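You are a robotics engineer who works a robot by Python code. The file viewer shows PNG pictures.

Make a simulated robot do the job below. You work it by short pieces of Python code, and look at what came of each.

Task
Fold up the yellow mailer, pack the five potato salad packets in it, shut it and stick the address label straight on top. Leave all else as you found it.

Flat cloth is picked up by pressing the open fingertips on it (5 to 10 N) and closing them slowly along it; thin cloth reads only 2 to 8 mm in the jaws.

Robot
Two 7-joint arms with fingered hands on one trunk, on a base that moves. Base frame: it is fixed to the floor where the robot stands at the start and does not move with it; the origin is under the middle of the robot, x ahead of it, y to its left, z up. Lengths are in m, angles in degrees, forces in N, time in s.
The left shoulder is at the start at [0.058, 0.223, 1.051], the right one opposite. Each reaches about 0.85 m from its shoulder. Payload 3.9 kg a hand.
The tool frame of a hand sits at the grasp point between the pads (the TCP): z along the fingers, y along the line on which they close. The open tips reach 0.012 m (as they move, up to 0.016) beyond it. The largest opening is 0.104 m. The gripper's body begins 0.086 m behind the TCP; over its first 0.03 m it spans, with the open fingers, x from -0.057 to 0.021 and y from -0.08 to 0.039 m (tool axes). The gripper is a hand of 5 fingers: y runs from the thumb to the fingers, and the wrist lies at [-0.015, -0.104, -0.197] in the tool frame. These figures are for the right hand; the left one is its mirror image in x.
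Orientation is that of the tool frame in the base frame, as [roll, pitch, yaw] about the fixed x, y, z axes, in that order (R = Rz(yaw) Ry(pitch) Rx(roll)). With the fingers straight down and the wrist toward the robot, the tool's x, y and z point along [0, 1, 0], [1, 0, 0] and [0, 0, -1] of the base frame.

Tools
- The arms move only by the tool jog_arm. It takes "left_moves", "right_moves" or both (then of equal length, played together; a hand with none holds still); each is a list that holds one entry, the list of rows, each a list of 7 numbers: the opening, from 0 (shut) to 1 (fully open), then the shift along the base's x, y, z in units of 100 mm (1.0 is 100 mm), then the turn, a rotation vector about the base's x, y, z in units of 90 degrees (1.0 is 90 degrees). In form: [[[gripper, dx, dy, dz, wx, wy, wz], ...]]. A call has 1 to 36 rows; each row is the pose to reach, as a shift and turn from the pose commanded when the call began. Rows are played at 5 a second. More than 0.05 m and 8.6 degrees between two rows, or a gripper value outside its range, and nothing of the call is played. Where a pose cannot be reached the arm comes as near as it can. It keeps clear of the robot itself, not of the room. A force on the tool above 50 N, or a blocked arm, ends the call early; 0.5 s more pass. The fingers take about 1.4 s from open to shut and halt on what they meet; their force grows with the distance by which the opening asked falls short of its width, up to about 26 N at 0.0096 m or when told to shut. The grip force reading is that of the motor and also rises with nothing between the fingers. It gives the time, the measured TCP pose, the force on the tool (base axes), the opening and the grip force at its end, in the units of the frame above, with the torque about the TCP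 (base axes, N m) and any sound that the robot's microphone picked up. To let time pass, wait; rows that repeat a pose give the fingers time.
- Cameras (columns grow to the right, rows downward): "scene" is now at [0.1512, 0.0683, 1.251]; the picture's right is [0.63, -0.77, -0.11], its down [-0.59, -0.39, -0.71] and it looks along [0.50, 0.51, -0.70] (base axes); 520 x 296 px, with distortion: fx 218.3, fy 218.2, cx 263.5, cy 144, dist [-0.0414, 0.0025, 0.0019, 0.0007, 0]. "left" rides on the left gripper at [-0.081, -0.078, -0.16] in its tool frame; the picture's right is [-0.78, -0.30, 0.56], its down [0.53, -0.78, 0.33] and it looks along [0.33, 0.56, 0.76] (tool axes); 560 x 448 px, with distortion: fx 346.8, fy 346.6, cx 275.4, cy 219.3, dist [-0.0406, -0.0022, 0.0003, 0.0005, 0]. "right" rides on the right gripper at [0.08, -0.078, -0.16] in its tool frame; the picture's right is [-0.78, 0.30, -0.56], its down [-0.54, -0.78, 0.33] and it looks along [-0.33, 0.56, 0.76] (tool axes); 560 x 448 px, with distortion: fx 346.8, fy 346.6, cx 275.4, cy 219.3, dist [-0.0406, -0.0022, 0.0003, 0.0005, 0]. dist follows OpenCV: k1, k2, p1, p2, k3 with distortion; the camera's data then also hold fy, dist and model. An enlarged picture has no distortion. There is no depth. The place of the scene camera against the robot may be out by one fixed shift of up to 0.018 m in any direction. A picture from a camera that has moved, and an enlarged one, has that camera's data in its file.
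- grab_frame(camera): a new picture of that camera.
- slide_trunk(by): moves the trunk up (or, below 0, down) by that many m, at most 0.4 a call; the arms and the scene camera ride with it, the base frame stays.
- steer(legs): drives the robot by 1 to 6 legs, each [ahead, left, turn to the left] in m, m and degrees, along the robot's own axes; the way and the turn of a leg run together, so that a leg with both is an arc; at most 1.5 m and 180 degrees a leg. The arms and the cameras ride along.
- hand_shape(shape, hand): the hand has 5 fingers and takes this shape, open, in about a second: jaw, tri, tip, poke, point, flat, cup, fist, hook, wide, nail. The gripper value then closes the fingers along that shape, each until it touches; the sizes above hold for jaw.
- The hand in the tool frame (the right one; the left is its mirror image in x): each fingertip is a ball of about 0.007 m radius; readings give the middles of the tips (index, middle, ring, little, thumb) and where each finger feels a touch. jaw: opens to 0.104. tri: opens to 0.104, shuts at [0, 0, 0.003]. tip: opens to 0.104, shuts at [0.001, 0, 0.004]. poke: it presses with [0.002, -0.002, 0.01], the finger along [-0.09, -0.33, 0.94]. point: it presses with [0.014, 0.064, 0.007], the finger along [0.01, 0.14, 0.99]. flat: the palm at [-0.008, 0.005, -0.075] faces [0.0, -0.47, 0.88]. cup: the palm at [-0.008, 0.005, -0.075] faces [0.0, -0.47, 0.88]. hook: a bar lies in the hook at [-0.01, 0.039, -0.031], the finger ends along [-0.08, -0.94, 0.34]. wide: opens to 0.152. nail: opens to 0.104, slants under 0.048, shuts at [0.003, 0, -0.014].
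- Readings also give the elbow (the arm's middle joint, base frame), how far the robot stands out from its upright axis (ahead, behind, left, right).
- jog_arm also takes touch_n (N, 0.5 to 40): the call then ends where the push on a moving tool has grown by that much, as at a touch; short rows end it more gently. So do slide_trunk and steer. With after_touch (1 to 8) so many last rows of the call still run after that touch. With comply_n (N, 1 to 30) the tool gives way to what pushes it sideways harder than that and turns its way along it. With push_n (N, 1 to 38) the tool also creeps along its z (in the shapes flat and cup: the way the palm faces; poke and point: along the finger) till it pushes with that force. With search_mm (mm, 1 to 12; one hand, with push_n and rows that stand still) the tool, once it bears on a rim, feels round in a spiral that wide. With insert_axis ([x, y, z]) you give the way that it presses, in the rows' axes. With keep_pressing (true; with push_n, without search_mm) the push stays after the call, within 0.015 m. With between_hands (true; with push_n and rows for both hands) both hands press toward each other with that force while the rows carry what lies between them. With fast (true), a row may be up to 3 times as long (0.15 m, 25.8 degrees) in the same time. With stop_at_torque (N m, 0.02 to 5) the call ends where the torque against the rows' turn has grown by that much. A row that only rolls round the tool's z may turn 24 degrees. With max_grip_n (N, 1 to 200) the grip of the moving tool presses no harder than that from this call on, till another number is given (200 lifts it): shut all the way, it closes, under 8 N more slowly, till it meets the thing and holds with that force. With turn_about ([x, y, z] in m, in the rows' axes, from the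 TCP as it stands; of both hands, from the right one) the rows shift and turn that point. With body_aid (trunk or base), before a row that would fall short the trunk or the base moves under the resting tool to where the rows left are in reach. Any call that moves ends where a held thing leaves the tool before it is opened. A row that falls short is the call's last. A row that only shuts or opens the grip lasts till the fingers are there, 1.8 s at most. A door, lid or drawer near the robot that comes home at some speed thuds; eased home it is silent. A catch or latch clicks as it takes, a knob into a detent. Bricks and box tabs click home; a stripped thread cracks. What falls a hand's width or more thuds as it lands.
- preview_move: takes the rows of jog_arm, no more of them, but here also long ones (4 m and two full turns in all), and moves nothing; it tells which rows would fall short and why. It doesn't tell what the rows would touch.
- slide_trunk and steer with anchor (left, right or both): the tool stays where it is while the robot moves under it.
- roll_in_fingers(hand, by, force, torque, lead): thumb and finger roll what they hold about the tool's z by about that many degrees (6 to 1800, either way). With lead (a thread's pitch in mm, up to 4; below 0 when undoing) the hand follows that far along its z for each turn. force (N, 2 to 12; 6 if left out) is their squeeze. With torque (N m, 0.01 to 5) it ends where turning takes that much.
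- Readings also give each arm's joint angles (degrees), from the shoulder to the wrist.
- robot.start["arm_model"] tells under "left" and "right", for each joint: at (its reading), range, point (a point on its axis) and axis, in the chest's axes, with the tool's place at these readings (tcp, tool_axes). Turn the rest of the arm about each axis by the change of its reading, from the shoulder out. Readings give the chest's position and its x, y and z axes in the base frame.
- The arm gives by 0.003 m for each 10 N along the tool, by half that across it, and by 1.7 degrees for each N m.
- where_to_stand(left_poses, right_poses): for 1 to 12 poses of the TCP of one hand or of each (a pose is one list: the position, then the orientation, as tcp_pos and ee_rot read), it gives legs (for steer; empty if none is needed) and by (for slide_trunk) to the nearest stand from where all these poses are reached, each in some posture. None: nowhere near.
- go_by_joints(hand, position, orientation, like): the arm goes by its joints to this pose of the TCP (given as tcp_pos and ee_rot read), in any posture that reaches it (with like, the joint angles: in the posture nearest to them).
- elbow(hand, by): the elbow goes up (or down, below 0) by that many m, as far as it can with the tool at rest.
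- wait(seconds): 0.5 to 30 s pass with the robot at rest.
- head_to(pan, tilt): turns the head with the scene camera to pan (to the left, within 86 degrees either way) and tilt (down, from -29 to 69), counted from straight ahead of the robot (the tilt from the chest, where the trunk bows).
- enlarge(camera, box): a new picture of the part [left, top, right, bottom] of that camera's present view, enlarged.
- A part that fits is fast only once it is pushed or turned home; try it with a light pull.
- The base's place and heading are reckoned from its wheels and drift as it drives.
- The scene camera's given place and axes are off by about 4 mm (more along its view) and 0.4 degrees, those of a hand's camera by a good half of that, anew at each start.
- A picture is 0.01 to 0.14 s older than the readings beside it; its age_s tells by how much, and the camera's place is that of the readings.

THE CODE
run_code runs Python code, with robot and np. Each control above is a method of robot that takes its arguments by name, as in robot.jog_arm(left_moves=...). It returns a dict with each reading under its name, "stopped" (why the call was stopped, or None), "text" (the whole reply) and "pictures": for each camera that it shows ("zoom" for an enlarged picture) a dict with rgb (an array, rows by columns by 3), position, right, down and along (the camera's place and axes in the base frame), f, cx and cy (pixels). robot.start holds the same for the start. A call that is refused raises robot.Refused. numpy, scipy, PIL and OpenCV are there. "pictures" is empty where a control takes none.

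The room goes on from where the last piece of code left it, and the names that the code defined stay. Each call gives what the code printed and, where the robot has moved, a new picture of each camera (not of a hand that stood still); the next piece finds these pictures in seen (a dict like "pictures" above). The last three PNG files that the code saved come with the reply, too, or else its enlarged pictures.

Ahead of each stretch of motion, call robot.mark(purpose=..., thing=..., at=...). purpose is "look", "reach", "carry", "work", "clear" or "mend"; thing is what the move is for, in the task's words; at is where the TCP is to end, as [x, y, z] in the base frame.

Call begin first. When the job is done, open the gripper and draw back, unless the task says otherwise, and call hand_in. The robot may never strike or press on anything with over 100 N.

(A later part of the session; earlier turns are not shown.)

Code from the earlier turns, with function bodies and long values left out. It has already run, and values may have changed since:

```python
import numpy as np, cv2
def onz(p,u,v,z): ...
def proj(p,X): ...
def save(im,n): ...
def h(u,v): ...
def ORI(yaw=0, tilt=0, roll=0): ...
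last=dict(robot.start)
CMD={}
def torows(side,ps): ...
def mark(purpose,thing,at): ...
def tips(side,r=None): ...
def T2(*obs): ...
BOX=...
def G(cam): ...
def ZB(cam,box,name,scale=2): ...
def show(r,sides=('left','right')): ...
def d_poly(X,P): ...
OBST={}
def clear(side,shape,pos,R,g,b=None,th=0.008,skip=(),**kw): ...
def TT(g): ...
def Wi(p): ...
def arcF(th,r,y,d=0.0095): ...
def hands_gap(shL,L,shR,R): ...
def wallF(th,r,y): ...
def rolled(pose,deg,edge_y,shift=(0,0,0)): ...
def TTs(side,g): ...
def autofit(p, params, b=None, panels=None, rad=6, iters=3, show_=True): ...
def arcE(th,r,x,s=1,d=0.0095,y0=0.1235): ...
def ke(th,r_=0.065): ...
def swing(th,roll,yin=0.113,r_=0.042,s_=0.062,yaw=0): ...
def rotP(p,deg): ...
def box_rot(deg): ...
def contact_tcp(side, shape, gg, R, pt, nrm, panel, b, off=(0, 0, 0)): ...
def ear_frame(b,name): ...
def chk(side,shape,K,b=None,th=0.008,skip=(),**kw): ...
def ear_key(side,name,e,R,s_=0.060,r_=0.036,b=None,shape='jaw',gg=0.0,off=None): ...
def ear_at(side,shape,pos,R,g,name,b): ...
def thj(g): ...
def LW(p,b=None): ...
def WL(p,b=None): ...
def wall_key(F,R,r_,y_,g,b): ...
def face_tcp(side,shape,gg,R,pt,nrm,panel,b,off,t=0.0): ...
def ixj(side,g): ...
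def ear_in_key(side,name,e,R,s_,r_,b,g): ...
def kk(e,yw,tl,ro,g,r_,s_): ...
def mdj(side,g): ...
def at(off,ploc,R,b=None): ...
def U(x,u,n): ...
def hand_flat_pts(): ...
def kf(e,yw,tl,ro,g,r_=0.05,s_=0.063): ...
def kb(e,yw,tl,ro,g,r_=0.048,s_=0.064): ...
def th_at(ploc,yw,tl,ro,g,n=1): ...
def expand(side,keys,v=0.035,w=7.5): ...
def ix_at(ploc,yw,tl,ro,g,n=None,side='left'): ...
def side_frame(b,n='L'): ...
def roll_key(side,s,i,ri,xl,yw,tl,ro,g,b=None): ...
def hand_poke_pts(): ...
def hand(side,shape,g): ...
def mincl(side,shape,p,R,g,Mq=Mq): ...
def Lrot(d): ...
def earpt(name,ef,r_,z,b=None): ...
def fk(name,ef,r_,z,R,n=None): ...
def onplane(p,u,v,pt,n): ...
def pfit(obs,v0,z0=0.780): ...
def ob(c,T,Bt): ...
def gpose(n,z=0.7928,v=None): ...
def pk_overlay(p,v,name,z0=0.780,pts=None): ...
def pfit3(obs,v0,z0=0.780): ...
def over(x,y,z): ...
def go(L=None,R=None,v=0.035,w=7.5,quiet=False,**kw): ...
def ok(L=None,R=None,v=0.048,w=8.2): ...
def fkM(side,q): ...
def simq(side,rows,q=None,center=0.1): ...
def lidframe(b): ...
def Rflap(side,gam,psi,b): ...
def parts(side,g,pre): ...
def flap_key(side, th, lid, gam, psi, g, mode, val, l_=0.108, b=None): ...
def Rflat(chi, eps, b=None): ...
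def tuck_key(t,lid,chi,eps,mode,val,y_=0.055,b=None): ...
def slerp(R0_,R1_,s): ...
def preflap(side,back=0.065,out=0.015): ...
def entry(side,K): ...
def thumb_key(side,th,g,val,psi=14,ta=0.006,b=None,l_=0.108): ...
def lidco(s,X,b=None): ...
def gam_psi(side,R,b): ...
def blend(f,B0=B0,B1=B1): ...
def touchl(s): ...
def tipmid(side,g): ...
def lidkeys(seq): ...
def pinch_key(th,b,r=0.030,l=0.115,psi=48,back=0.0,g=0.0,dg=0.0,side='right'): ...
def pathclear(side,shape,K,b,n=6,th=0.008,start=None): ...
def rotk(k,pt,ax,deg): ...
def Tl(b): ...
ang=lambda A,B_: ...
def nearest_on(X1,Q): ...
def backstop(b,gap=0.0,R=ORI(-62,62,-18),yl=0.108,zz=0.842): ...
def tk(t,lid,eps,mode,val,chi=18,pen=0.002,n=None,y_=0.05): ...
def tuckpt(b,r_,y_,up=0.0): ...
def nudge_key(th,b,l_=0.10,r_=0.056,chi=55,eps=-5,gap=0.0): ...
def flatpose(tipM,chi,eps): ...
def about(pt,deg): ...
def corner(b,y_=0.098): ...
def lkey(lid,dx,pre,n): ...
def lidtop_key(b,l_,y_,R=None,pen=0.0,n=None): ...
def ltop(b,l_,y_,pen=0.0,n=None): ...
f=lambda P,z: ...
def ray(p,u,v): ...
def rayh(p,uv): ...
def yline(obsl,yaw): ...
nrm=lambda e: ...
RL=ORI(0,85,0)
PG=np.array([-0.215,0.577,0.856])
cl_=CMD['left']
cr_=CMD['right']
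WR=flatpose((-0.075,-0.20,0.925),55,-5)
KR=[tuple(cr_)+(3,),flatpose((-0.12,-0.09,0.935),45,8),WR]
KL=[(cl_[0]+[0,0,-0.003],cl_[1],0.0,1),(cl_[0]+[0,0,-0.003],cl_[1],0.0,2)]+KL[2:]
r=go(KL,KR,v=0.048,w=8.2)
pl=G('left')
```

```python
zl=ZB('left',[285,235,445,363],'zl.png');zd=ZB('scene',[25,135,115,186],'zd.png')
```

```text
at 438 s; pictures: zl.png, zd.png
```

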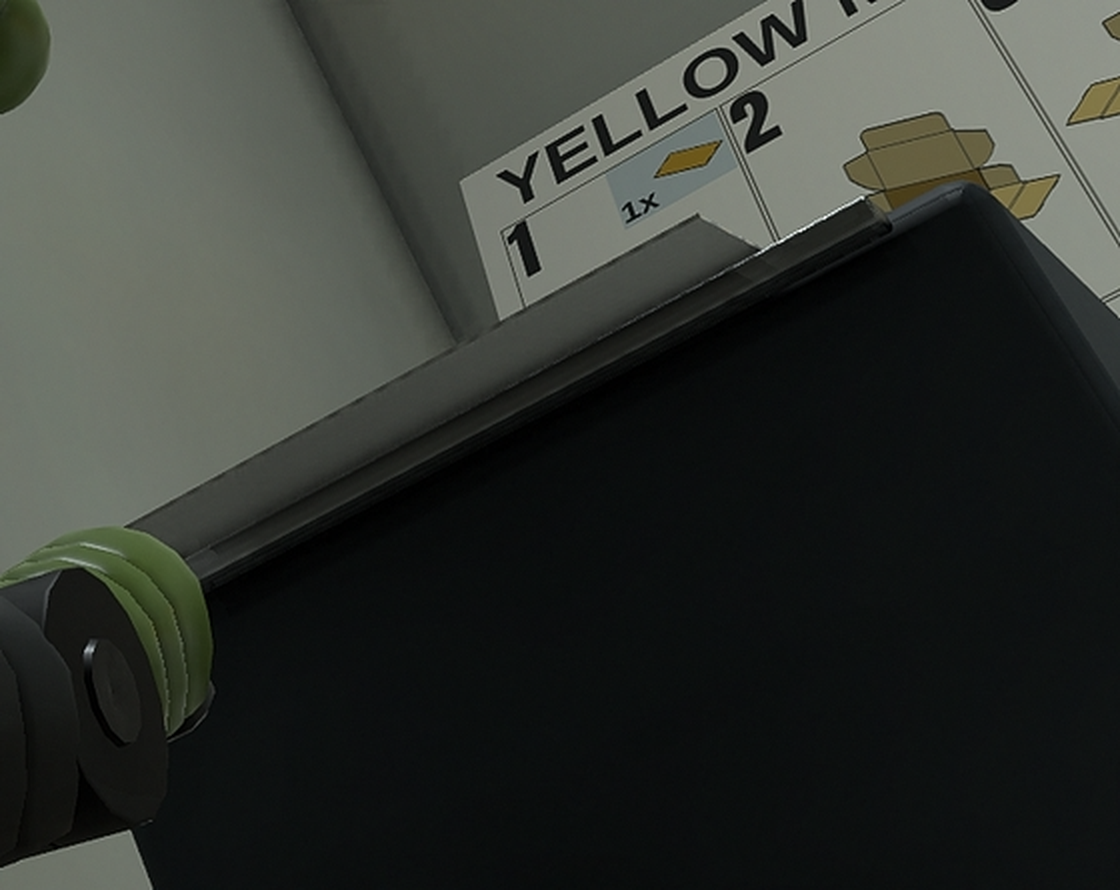

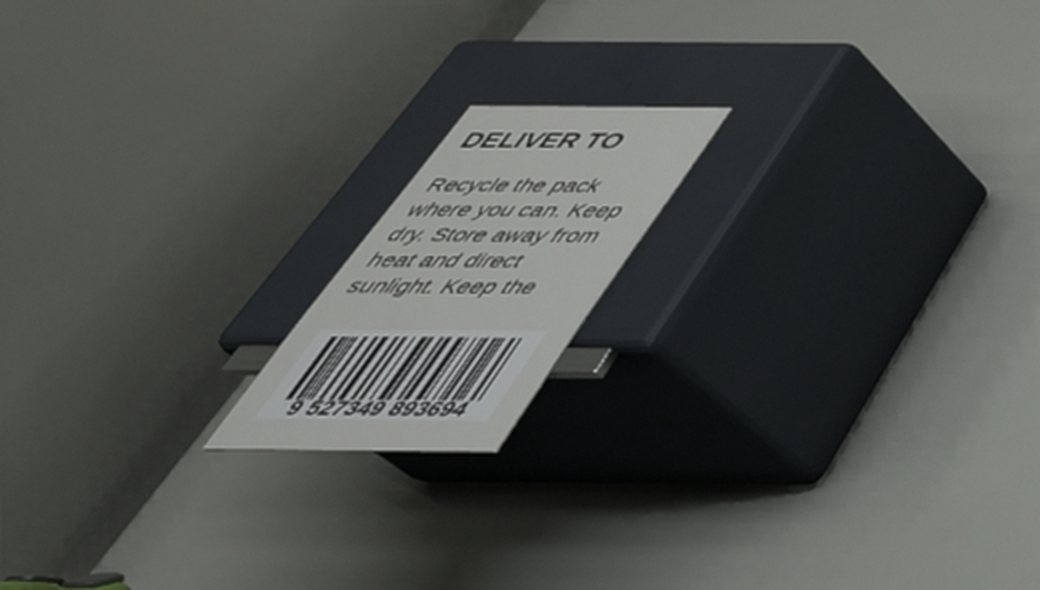

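```python
import inspect
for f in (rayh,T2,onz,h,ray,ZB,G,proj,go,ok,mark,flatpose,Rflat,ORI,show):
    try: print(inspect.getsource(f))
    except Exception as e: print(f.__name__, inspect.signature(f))
```

```text
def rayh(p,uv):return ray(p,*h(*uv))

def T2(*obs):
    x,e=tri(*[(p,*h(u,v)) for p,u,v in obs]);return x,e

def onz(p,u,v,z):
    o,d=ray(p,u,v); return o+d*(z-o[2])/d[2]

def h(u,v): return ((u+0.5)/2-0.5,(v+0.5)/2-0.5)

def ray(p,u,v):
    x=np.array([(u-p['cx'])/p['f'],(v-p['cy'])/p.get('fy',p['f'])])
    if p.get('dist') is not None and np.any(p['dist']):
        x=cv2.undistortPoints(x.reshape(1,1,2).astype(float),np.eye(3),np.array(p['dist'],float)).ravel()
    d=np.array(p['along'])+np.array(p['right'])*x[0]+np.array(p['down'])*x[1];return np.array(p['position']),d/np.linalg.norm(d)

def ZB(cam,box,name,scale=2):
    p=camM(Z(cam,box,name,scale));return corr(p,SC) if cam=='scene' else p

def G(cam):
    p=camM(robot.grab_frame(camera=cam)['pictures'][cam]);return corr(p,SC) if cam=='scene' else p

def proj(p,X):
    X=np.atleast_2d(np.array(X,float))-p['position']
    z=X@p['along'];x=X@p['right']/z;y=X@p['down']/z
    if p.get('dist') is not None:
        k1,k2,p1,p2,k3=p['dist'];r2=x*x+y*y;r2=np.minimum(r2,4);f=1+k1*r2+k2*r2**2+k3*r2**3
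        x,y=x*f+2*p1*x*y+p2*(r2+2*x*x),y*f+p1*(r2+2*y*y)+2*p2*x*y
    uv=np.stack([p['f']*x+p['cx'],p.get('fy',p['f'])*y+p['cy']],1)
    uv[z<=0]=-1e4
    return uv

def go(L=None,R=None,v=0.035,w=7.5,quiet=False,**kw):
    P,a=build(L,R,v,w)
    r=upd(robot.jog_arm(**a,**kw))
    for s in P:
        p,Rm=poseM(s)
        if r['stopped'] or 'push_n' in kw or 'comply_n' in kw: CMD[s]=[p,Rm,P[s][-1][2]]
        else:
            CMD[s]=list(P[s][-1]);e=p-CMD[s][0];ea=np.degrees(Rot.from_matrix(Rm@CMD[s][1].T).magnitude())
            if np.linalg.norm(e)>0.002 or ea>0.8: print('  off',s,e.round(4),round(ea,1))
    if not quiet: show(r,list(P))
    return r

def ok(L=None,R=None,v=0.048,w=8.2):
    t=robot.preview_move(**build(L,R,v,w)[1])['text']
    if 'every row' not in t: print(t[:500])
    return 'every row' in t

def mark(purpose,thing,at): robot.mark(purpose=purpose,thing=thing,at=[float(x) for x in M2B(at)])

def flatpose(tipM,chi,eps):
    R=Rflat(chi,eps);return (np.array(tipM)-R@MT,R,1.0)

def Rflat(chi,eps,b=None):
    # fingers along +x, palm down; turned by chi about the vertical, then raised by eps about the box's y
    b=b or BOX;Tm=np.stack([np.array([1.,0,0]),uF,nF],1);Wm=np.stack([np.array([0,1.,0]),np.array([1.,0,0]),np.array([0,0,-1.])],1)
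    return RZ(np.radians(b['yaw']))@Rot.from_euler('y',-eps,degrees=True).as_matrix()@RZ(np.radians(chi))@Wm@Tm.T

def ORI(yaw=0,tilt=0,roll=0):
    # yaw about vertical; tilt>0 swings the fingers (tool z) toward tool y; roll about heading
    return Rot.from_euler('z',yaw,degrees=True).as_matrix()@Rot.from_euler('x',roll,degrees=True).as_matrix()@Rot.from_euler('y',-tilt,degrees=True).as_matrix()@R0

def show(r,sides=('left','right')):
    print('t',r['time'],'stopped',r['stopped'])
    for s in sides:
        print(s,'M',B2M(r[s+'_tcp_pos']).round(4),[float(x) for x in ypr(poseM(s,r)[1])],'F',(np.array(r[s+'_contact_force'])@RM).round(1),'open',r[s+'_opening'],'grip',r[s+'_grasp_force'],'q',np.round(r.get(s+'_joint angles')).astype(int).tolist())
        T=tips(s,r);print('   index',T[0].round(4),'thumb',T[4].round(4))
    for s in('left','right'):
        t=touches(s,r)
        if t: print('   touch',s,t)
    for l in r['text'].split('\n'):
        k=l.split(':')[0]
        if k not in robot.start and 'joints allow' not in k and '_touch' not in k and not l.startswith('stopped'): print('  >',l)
at 438 s; pictures: none, as the robot has not moved
```

```python
print(T2((zd,498,452),(zl,698,215)))
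print(T2((zd,606,377),(zl,868,198)))
for z in (0.846,0.850,0.854):
    print(z,[onz(zd,*h(*uv),z).round(4) for uv in [(204,449),(498,452),(733,108),(470,106)]], onz(zl,*h(698,215),z).round(4), onz(zl,*h(128,527),z).round(4))
pl=G('left');ps=G('scene')
save(pl,'a.png');save(ps,'b.png')
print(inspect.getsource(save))
```

```text
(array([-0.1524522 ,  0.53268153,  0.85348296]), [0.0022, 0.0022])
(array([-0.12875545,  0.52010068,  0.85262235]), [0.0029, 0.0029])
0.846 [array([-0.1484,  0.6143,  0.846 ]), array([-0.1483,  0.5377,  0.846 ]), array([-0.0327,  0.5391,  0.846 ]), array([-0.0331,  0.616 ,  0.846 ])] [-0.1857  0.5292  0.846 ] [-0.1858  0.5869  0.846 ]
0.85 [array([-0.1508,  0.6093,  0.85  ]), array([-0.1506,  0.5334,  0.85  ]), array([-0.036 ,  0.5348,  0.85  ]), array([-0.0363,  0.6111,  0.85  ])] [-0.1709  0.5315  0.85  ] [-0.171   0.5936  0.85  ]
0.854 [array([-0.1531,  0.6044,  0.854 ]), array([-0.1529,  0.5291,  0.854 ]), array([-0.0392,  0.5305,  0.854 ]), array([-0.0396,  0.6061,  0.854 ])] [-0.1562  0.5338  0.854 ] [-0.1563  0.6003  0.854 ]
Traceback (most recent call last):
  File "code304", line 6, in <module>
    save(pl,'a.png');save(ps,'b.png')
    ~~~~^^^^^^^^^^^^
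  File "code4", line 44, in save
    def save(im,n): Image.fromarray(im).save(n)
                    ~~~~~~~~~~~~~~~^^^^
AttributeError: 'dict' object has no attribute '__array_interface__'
at 438 s; pictures: none, as the robot has not moved
```

```python
save(cv2.resize(pl['rgb'],None,fx=2,fy=2,interpolation=cv2.INTER_CUBIC),'a.png');save(cv2.resize(ps['rgb'],None,fx=2,fy=2,interpolation=cv2.INTER_CUBIC),'b.png')
save(cv2.resize(zd['rgb'],None,fx=2,fy=2,interpolation=cv2.INTER_CUBIC),'c.png')
print(pl['position'],pl['along'],ps['position'],ps['along'])
show(last)
```

```text
[-0.38094511  0.49875251  0.7931    ] [0.80412699 0.33499125 0.491     ] [-0.44501308 -0.01203103  1.35407534] [ 0.63281448  0.00691332 -0.77425582]
t 437.7 stopped None
left M [-0.2147  0.5793  0.8573] [-0.4, 85.2, -0.3] F [-0.5  0.5  0.4] open 0.036 grip 0.0 q [-10, 23, 46, 65, -20, 69, 55]
   index [-0.2091  0.5733  0.8821] thumb [-0.2136  0.5803  0.8308]
right M [-0.1406 -0.2603  0.8688] [52.8, 25.4, 4.0] F [ 0.1 -0.3  0.7] open 0.0001 grip 0.0 q [64, 82, -89, 110, 151, -21, -80]
   index [-0.1003 -0.1948  0.9336] thumb [-0.1489 -0.2135  0.9387]
at 438 s; pictures: a.png, b.png, c.png
```

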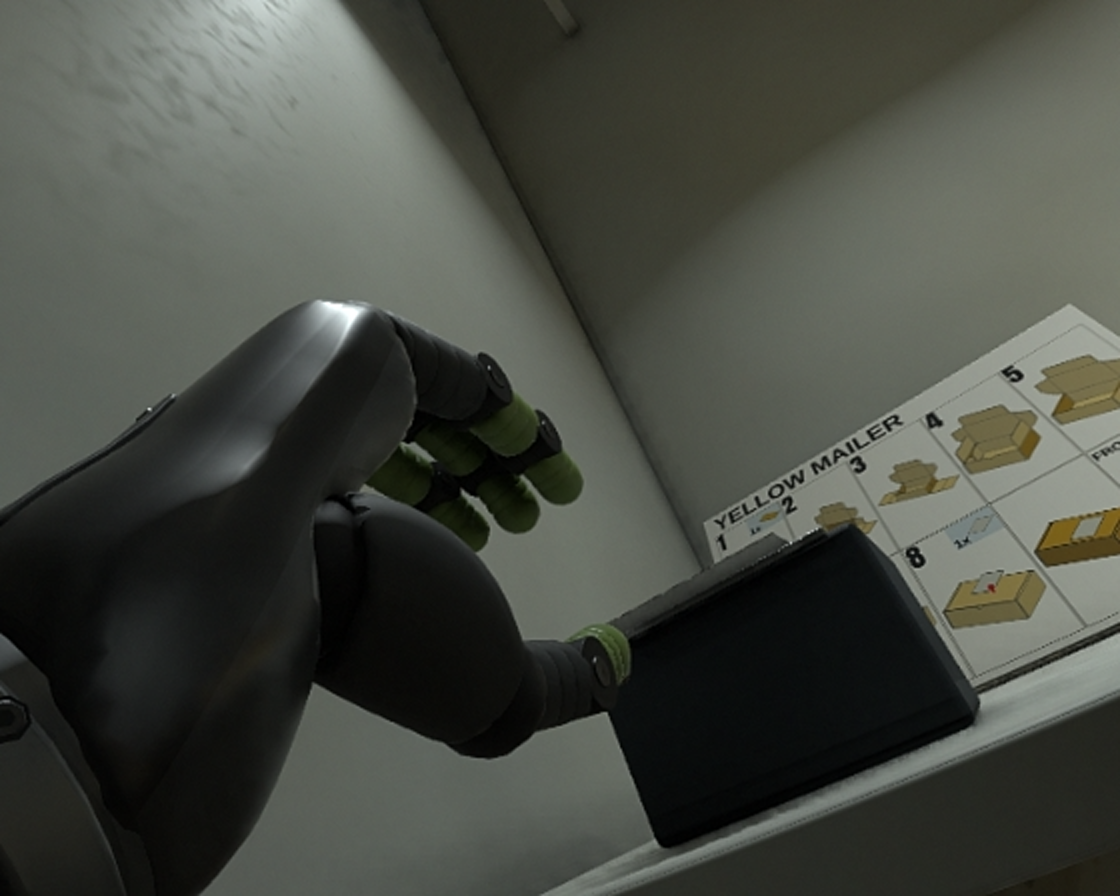

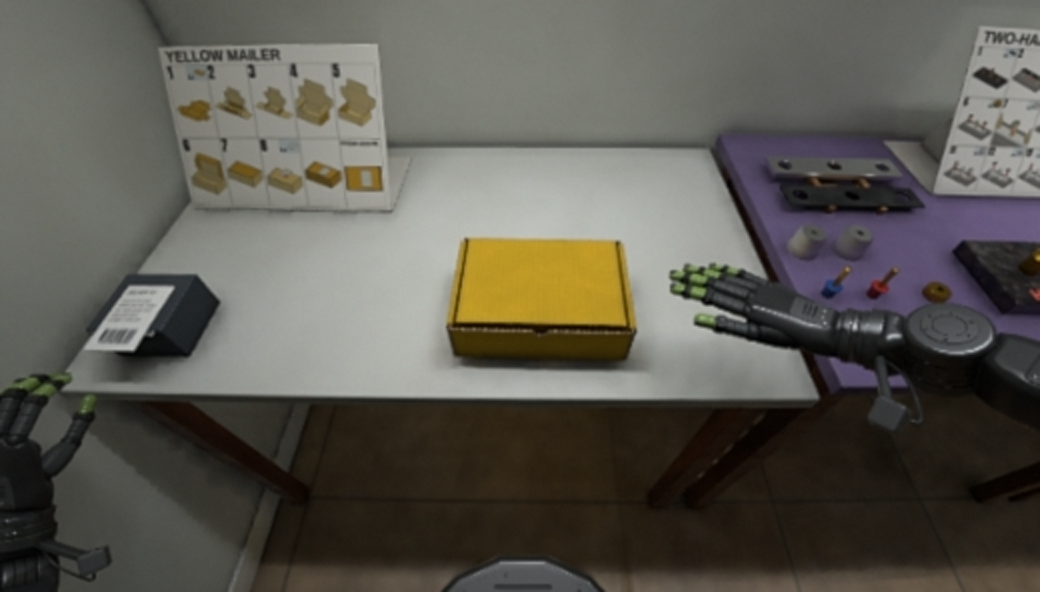

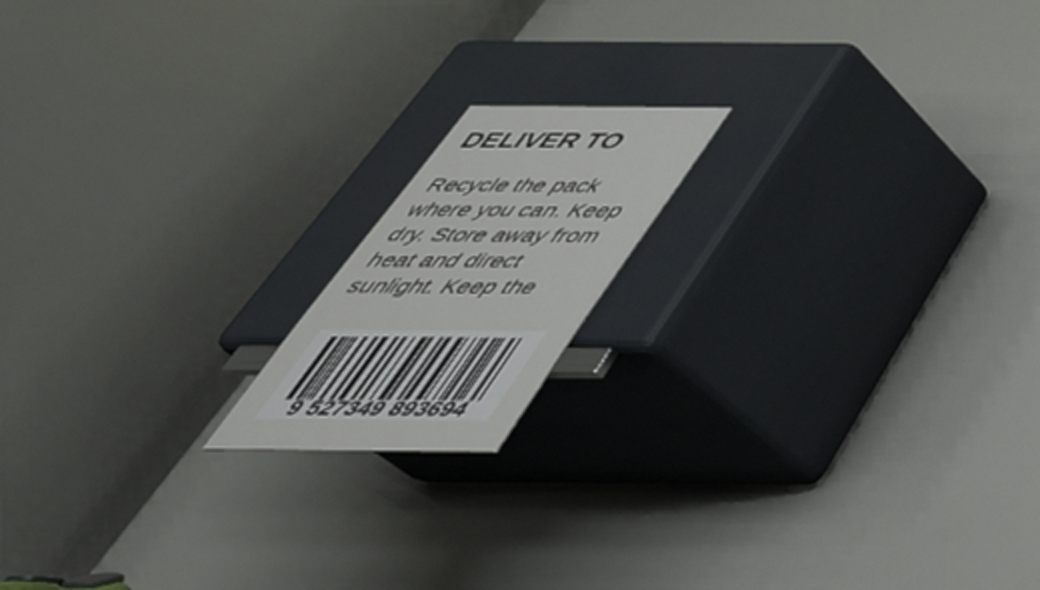

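```python
RL=ORI(0,85,0)
tg=np.array([-0.144,0.568,0.851])
K=[(np.array([-0.175,0.569,0.852]),RL,0.32),(tg,RL,0.25)]
if ok(L=K):
    mark('reach','address label',tg)
    r=go(L=K,v=0.02,touch_n=4)
    z1=ZB('left',[200,170,440,362],'a.png')
    z2=ZB('scene',[10,130,120,215],'b.png')
```

```text
t 441.6 stopped None
left M [-0.1425  0.569   0.8515] [-0.3, 85.4, -0.2] F [-0.7  0.1 -0.2] open 0.0266 grip 0.2 q [1, 24, 41, 59, -24, 67, 52]
   index [-0.1366  0.5627  0.8713] thumb [-0.1417  0.5689  0.83  ]
at 442 s; pictures: scene, left, a.png, b.png
```

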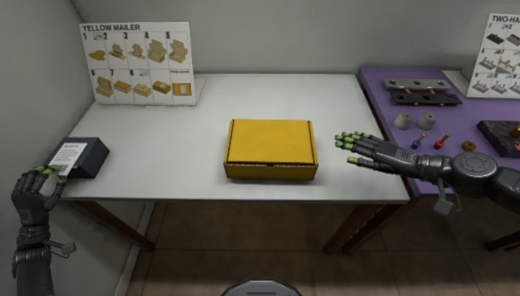

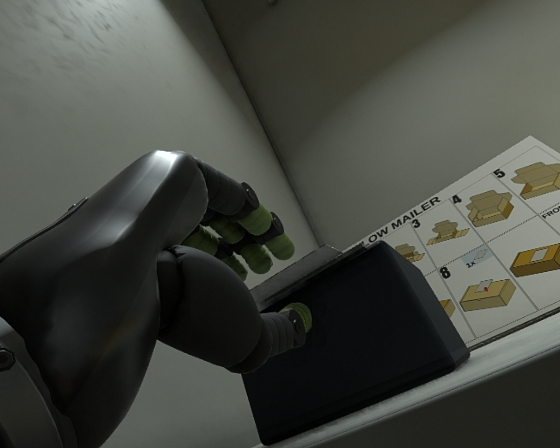

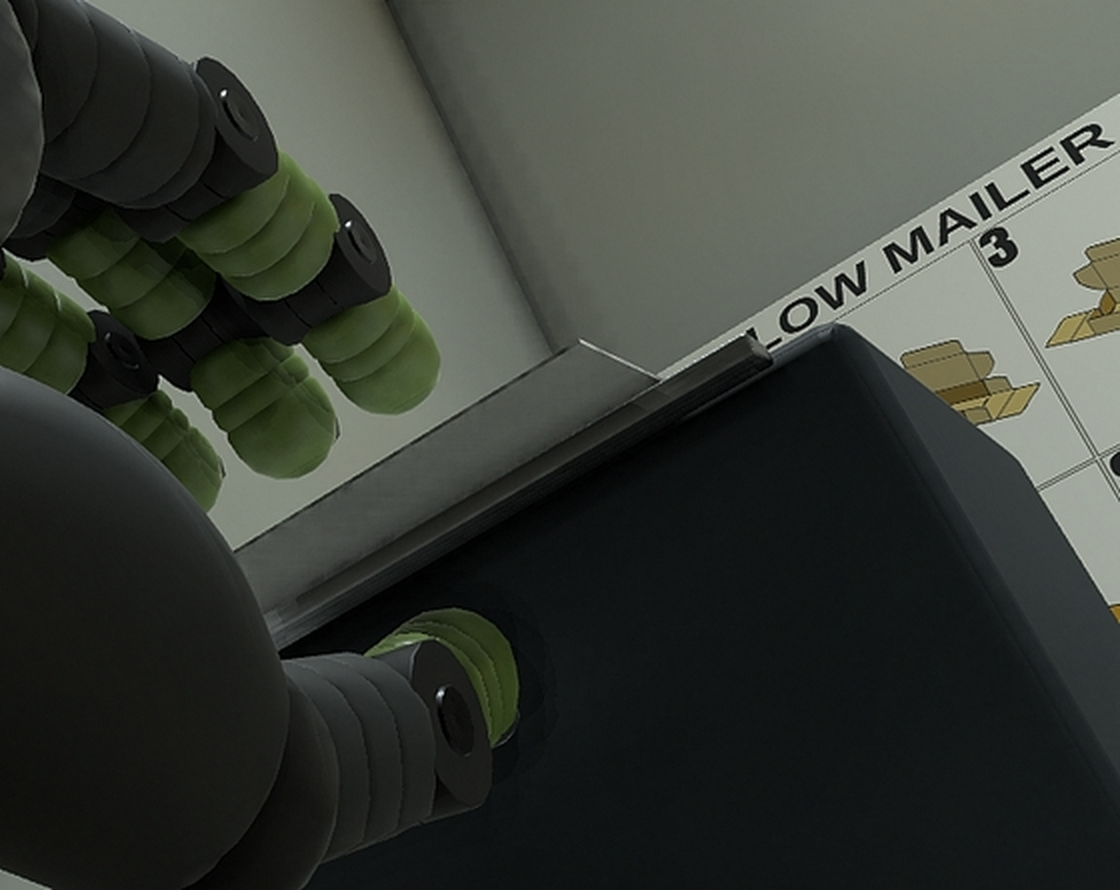

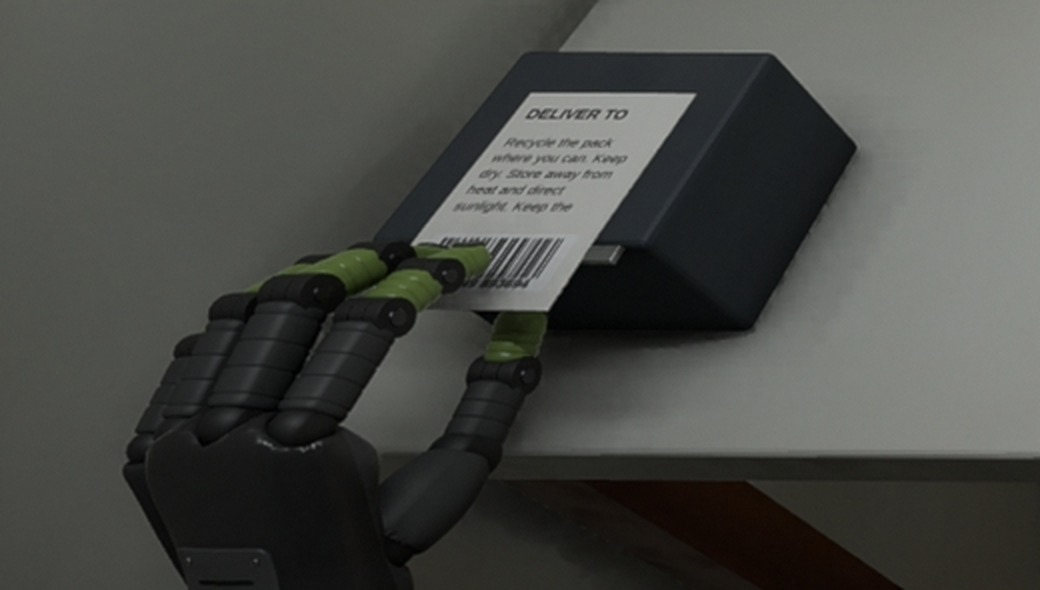

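```python
print(T2((z1,580,340),(zl,698,215)), T2((z1,580,340),(z2,551,311)), T2((z1,580,340),(zl,698,215),(z2,551,311)))
print(T2((z1,753,335),(zl,868,198)), T2((z1,753,335),(z2,614,263)))
T=tips('left',last);print(T)
print(proj(z1,T)*2, proj(z2,T)*2)
```

```text
(array([-0.1514651 ,  0.5342981 ,  0.85546671]), [0.0003, 0.0003]) (array([-0.15290563,  0.53174883,  0.85342649]), [0.0022, 0.0022]) (array([-0.15289537,  0.53269632,  0.85384038]), [0.0014, 0.0018, 0.0032])
(array([-0.12312372,  0.52252834,  0.85623249]), [0.0004, 0.0004]) (array([-0.12913677,  0.51962272,  0.8529323 ]), [0.0019, 0.0019])
[[-0.13659749  0.56268854  0.8713123 ]
 [-0.13688112  0.57908749  0.87058137]
 [-0.14079045  0.59770993  0.87204138]
 [-0.15247706  0.61107372  0.87564863]
 [-0.14170106  0.56886659  0.82996891]]
[[394.01824485 375.22678794]
 [296.84759851 441.67657536]
 [170.66189264 494.89205523]
 [ 33.25384422 506.72193319]
 [455.11101738 699.48097317]] [[458.90769223 251.86305657]
 [419.42719755 252.96820055]
 [363.89647484 258.62417642]
 [302.222633   278.28532051]
 [512.02976469 315.71933023]]
at 442 s; pictures: none, as the robot has not moved
```

```python
tg=np.array([-0.144,0.568,0.853])
mark('reach','address label',tg)
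r=go(L=[(tg,RL,0.12,2),(tg,RL,0.0,3)],max_grip_n=15)
z1=ZB('left',[200,170,440,362],'a.png')
z2=ZB('scene',[10,130,120,215],'b.png')
```

```text
off left [-0.0006  0.0013  0.002 ] 0.2
t 444.1 stopped None
left M [-0.1446  0.5693  0.855 ] [-0.0, 85.2, -0.1] F [-2.2  0.1  1. ] open 0.0004 grip 14.9 q [0, 24, 41, 60, -24, 67, 52]
   index [-0.1398  0.5623  0.8605] thumb [-0.1426  0.5691  0.8481]
   touch left [[-0.1412, 0.5632, 0.8553], [-0.1407, 0.5802, 0.8559], [-0.1422, 0.5967, 0.8567], None, [-0.1424, 0.5692, 0.8545]]
  > left_mean force: [-0.47, -0.36, 0.56]
  > right_mean force: [-0.24, -0.12, 0.13]
at 444 s; pictures: scene, left, a.png, b.png
```

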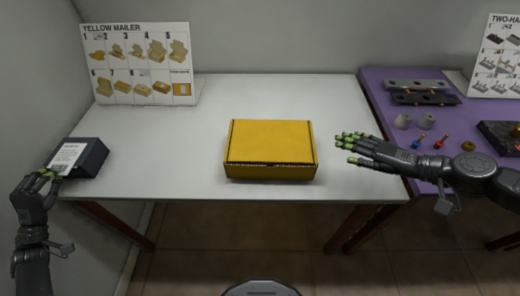

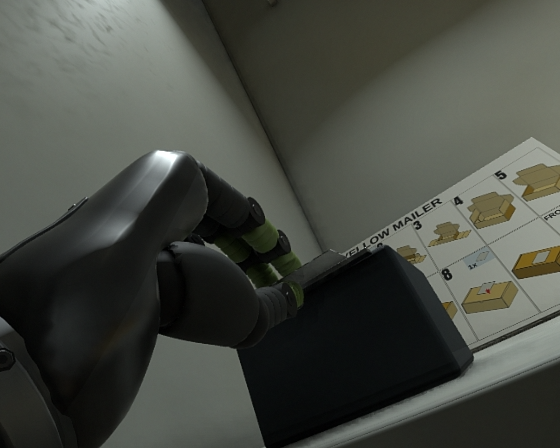

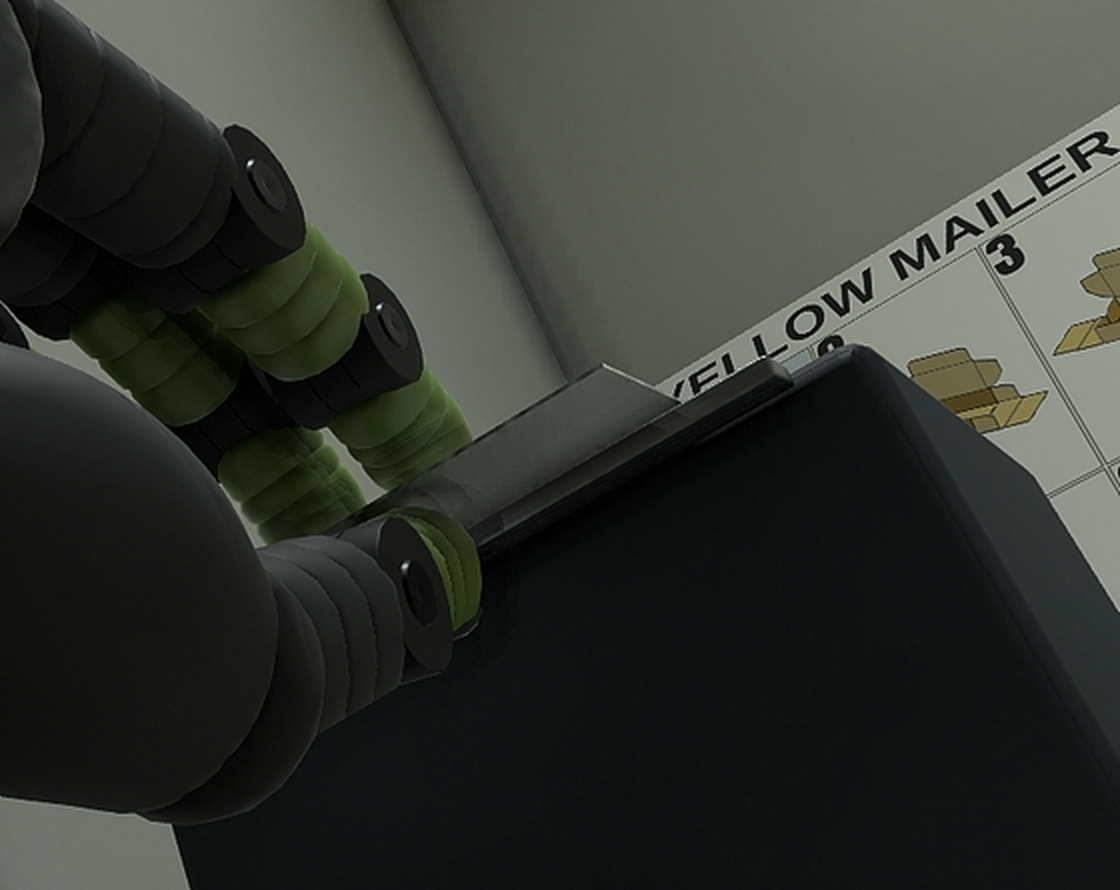

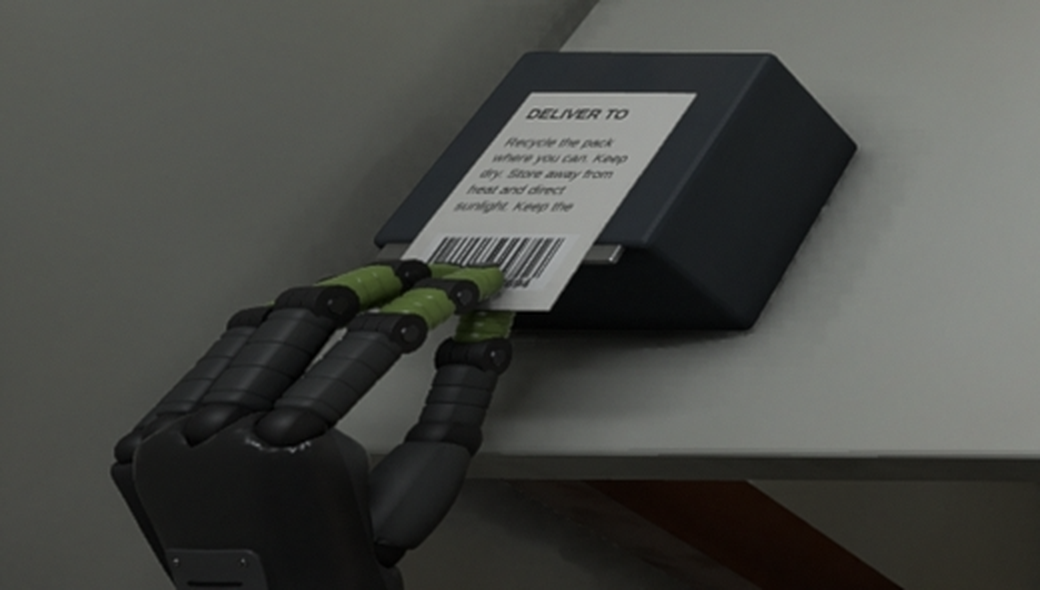

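```python
tg=np.array([-0.185,0.566,0.878])
mark('carry','address label',tg)
r=go(L=[(np.array([-0.156,0.568,0.857]),RL,0.0,3),(tg,RL,0.0,4)],touch_n=10)
z1=ZB('left',[200,100,520,356],'a.png')
z2=ZB('scene',[0,130,120,225],'b.png')
```

```text
t 445.3 stopped stopped in row 3 (left hand): the force on the tool changed by as much as was asked; the commanded pose now lies on the row's line, as far along as the tool got
left M [-0.1477  0.5696  0.857 ] [-0.0, 85.2, 0.1] F [-1.  -0.1  2. ] open 0.0002 grip 15.5 q [0, 24, 41, 61, -24, 66, 52]
   index [-0.1445  0.5638  0.8632] thumb [-0.1468  0.5697  0.8515]
   touch left [[-0.1435, 0.5635, 0.8577], [-0.1441, 0.5793, 0.8566], [-0.147, 0.5964, 0.8549], None, [-0.1468, 0.5696, 0.8576]]
at 445 s; pictures: scene, left, a.png, b.png
```

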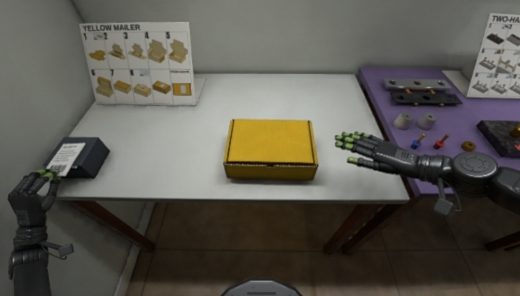

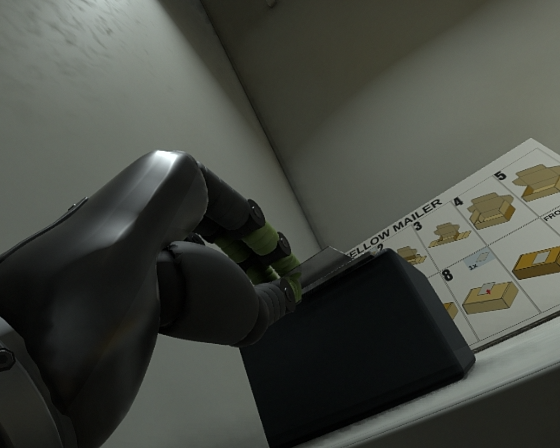

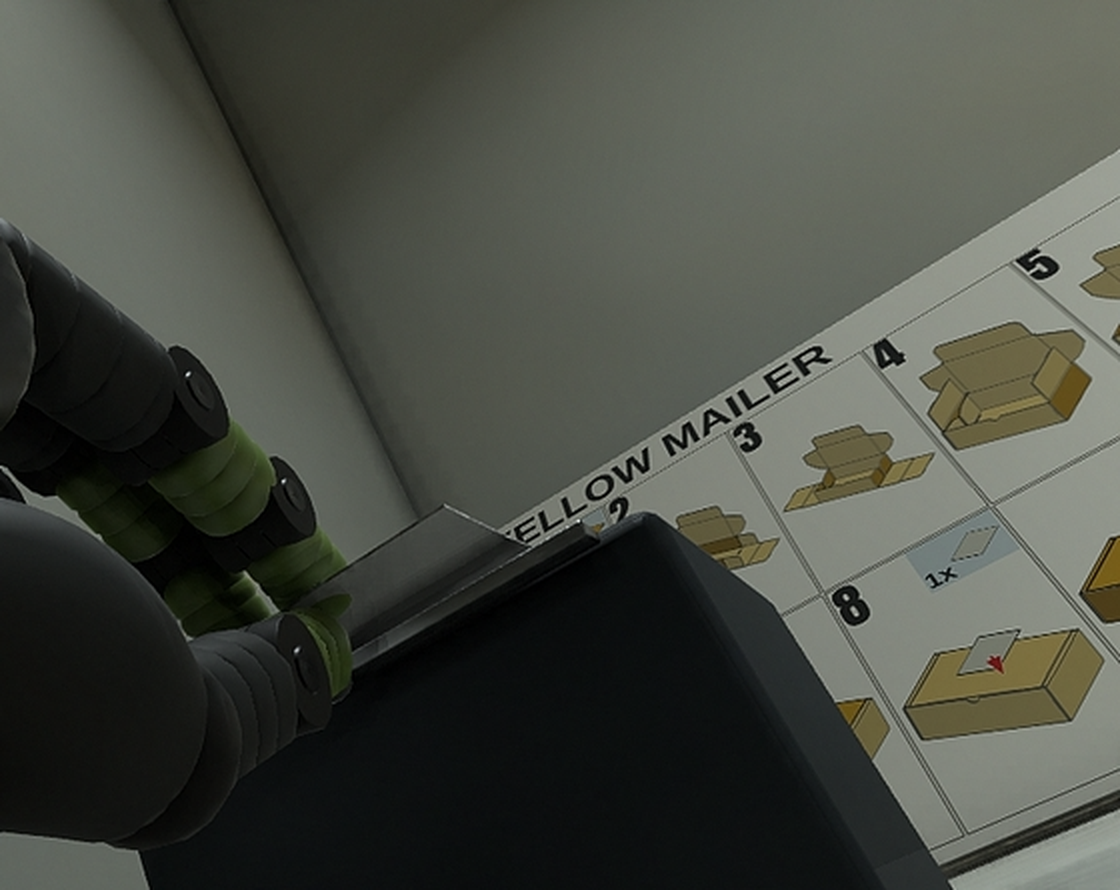

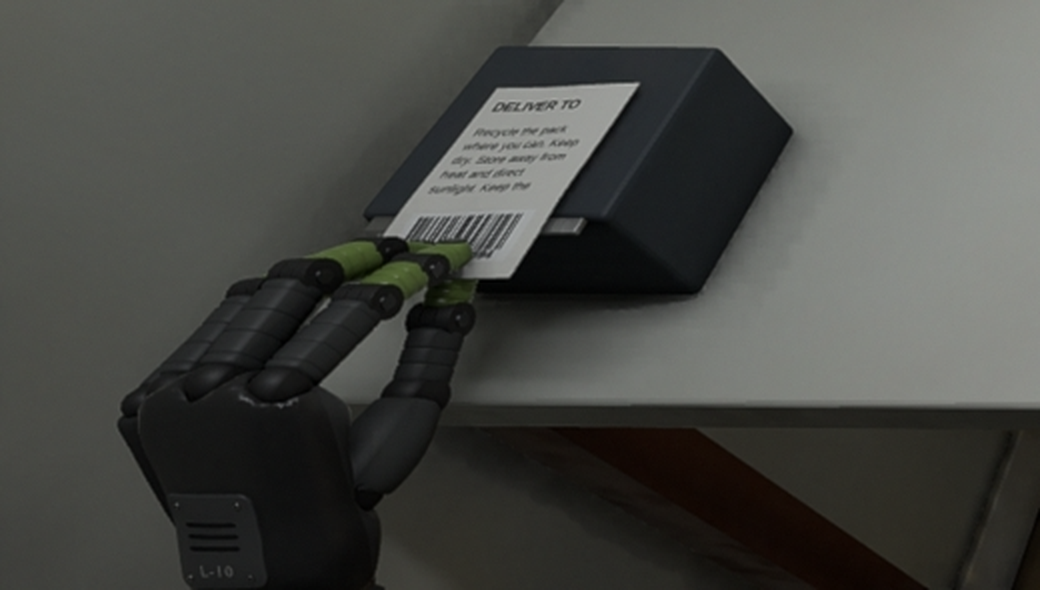

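```python
tg=np.array([-0.185,0.44,0.94])
K=[(np.array([-0.165,0.566,0.875]),RL,0.0,3),(np.array([-0.18,0.545,0.91]),RL,0.0,3),(tg,ORI(0,80,0),0.0,5)]
if ok(L=K):
    mark('carry','address label',tg)
    r=go(L=K)
    z1=ZB('left',[200,100,520,356],'a.png')
    z2=ZB('scene',[10,110,170,230],'b.png')
```

```text
off left [ 0.0043  0.002  -0.0023] 0.4
t 448.6 stopped None
left M [-0.1807  0.442   0.9377] [0.1, 80.1, -0.3] F [ 0.5 -0.2 -0.2] open 0.0002 grip 15.2 q [-21, 10, 38, 109, -29, 37, 60]
   index [-0.1769  0.4363  0.9437] thumb [-0.1792  0.4419  0.9332]
   touch left [[-0.1788, 0.4366, 0.9383], [-0.1776, 0.4529, 0.9382], None, None, [-0.1779, 0.4424, 0.9374]]
at 449 s; pictures: scene, left, a.png, b.png
```

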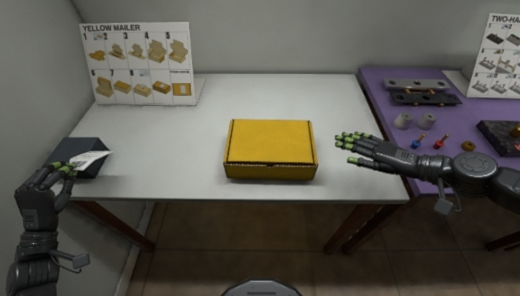

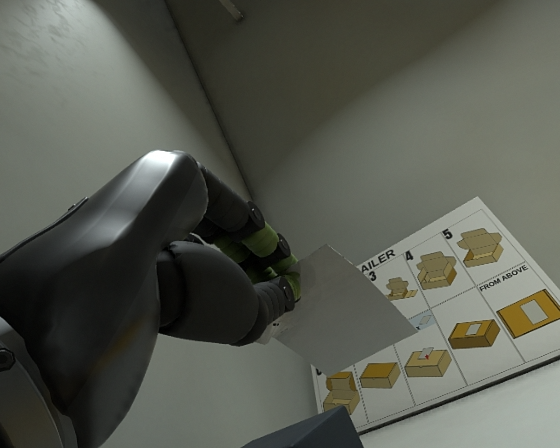

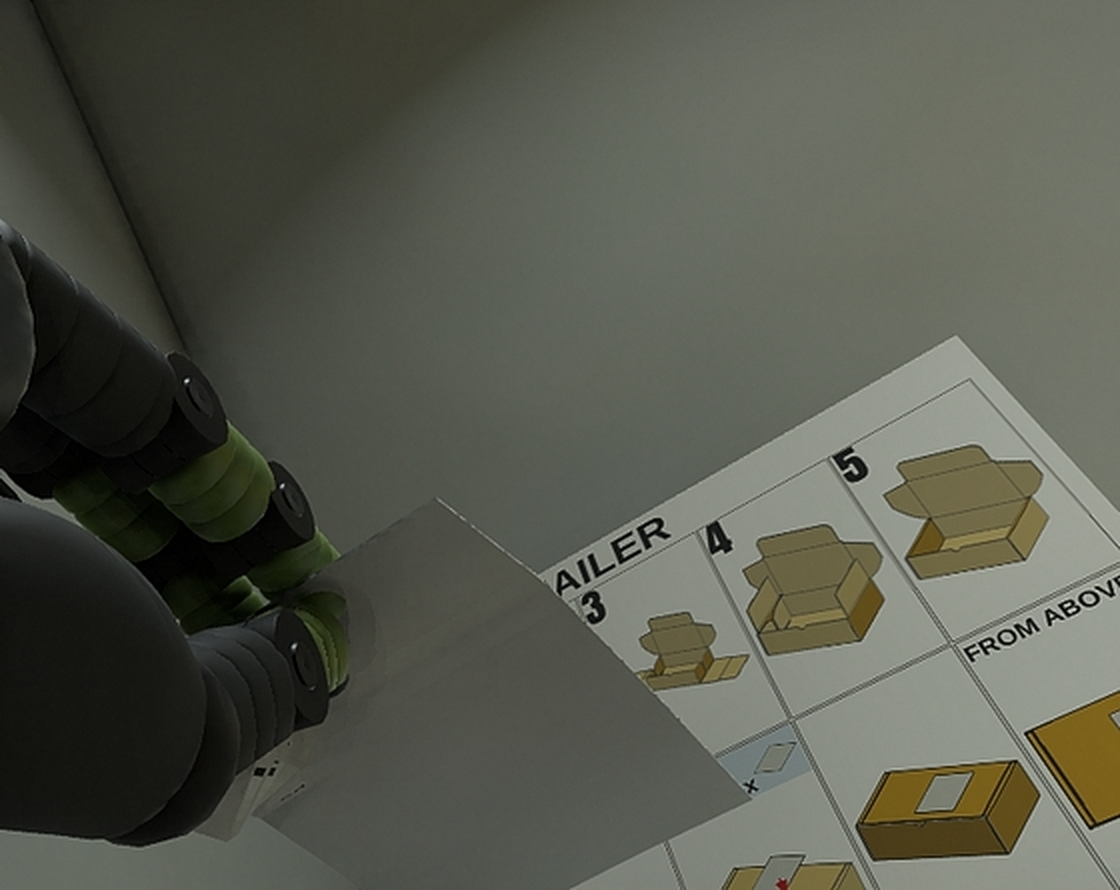

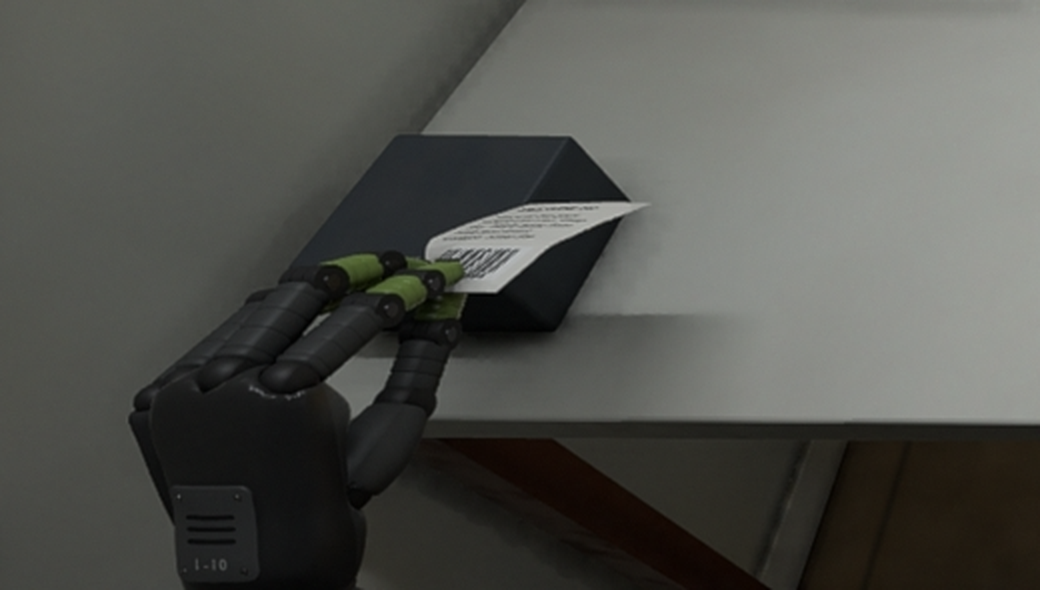

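```python
z1=ZB('left',[235,230,435,390],'a.png')
z3=ZB('left',[235,280,325,352],'c.png')
z2=ZB('scene',[50,140,120,185],'b.png')
```

```text
at 449 s; pictures: a.png, c.png, b.png
```

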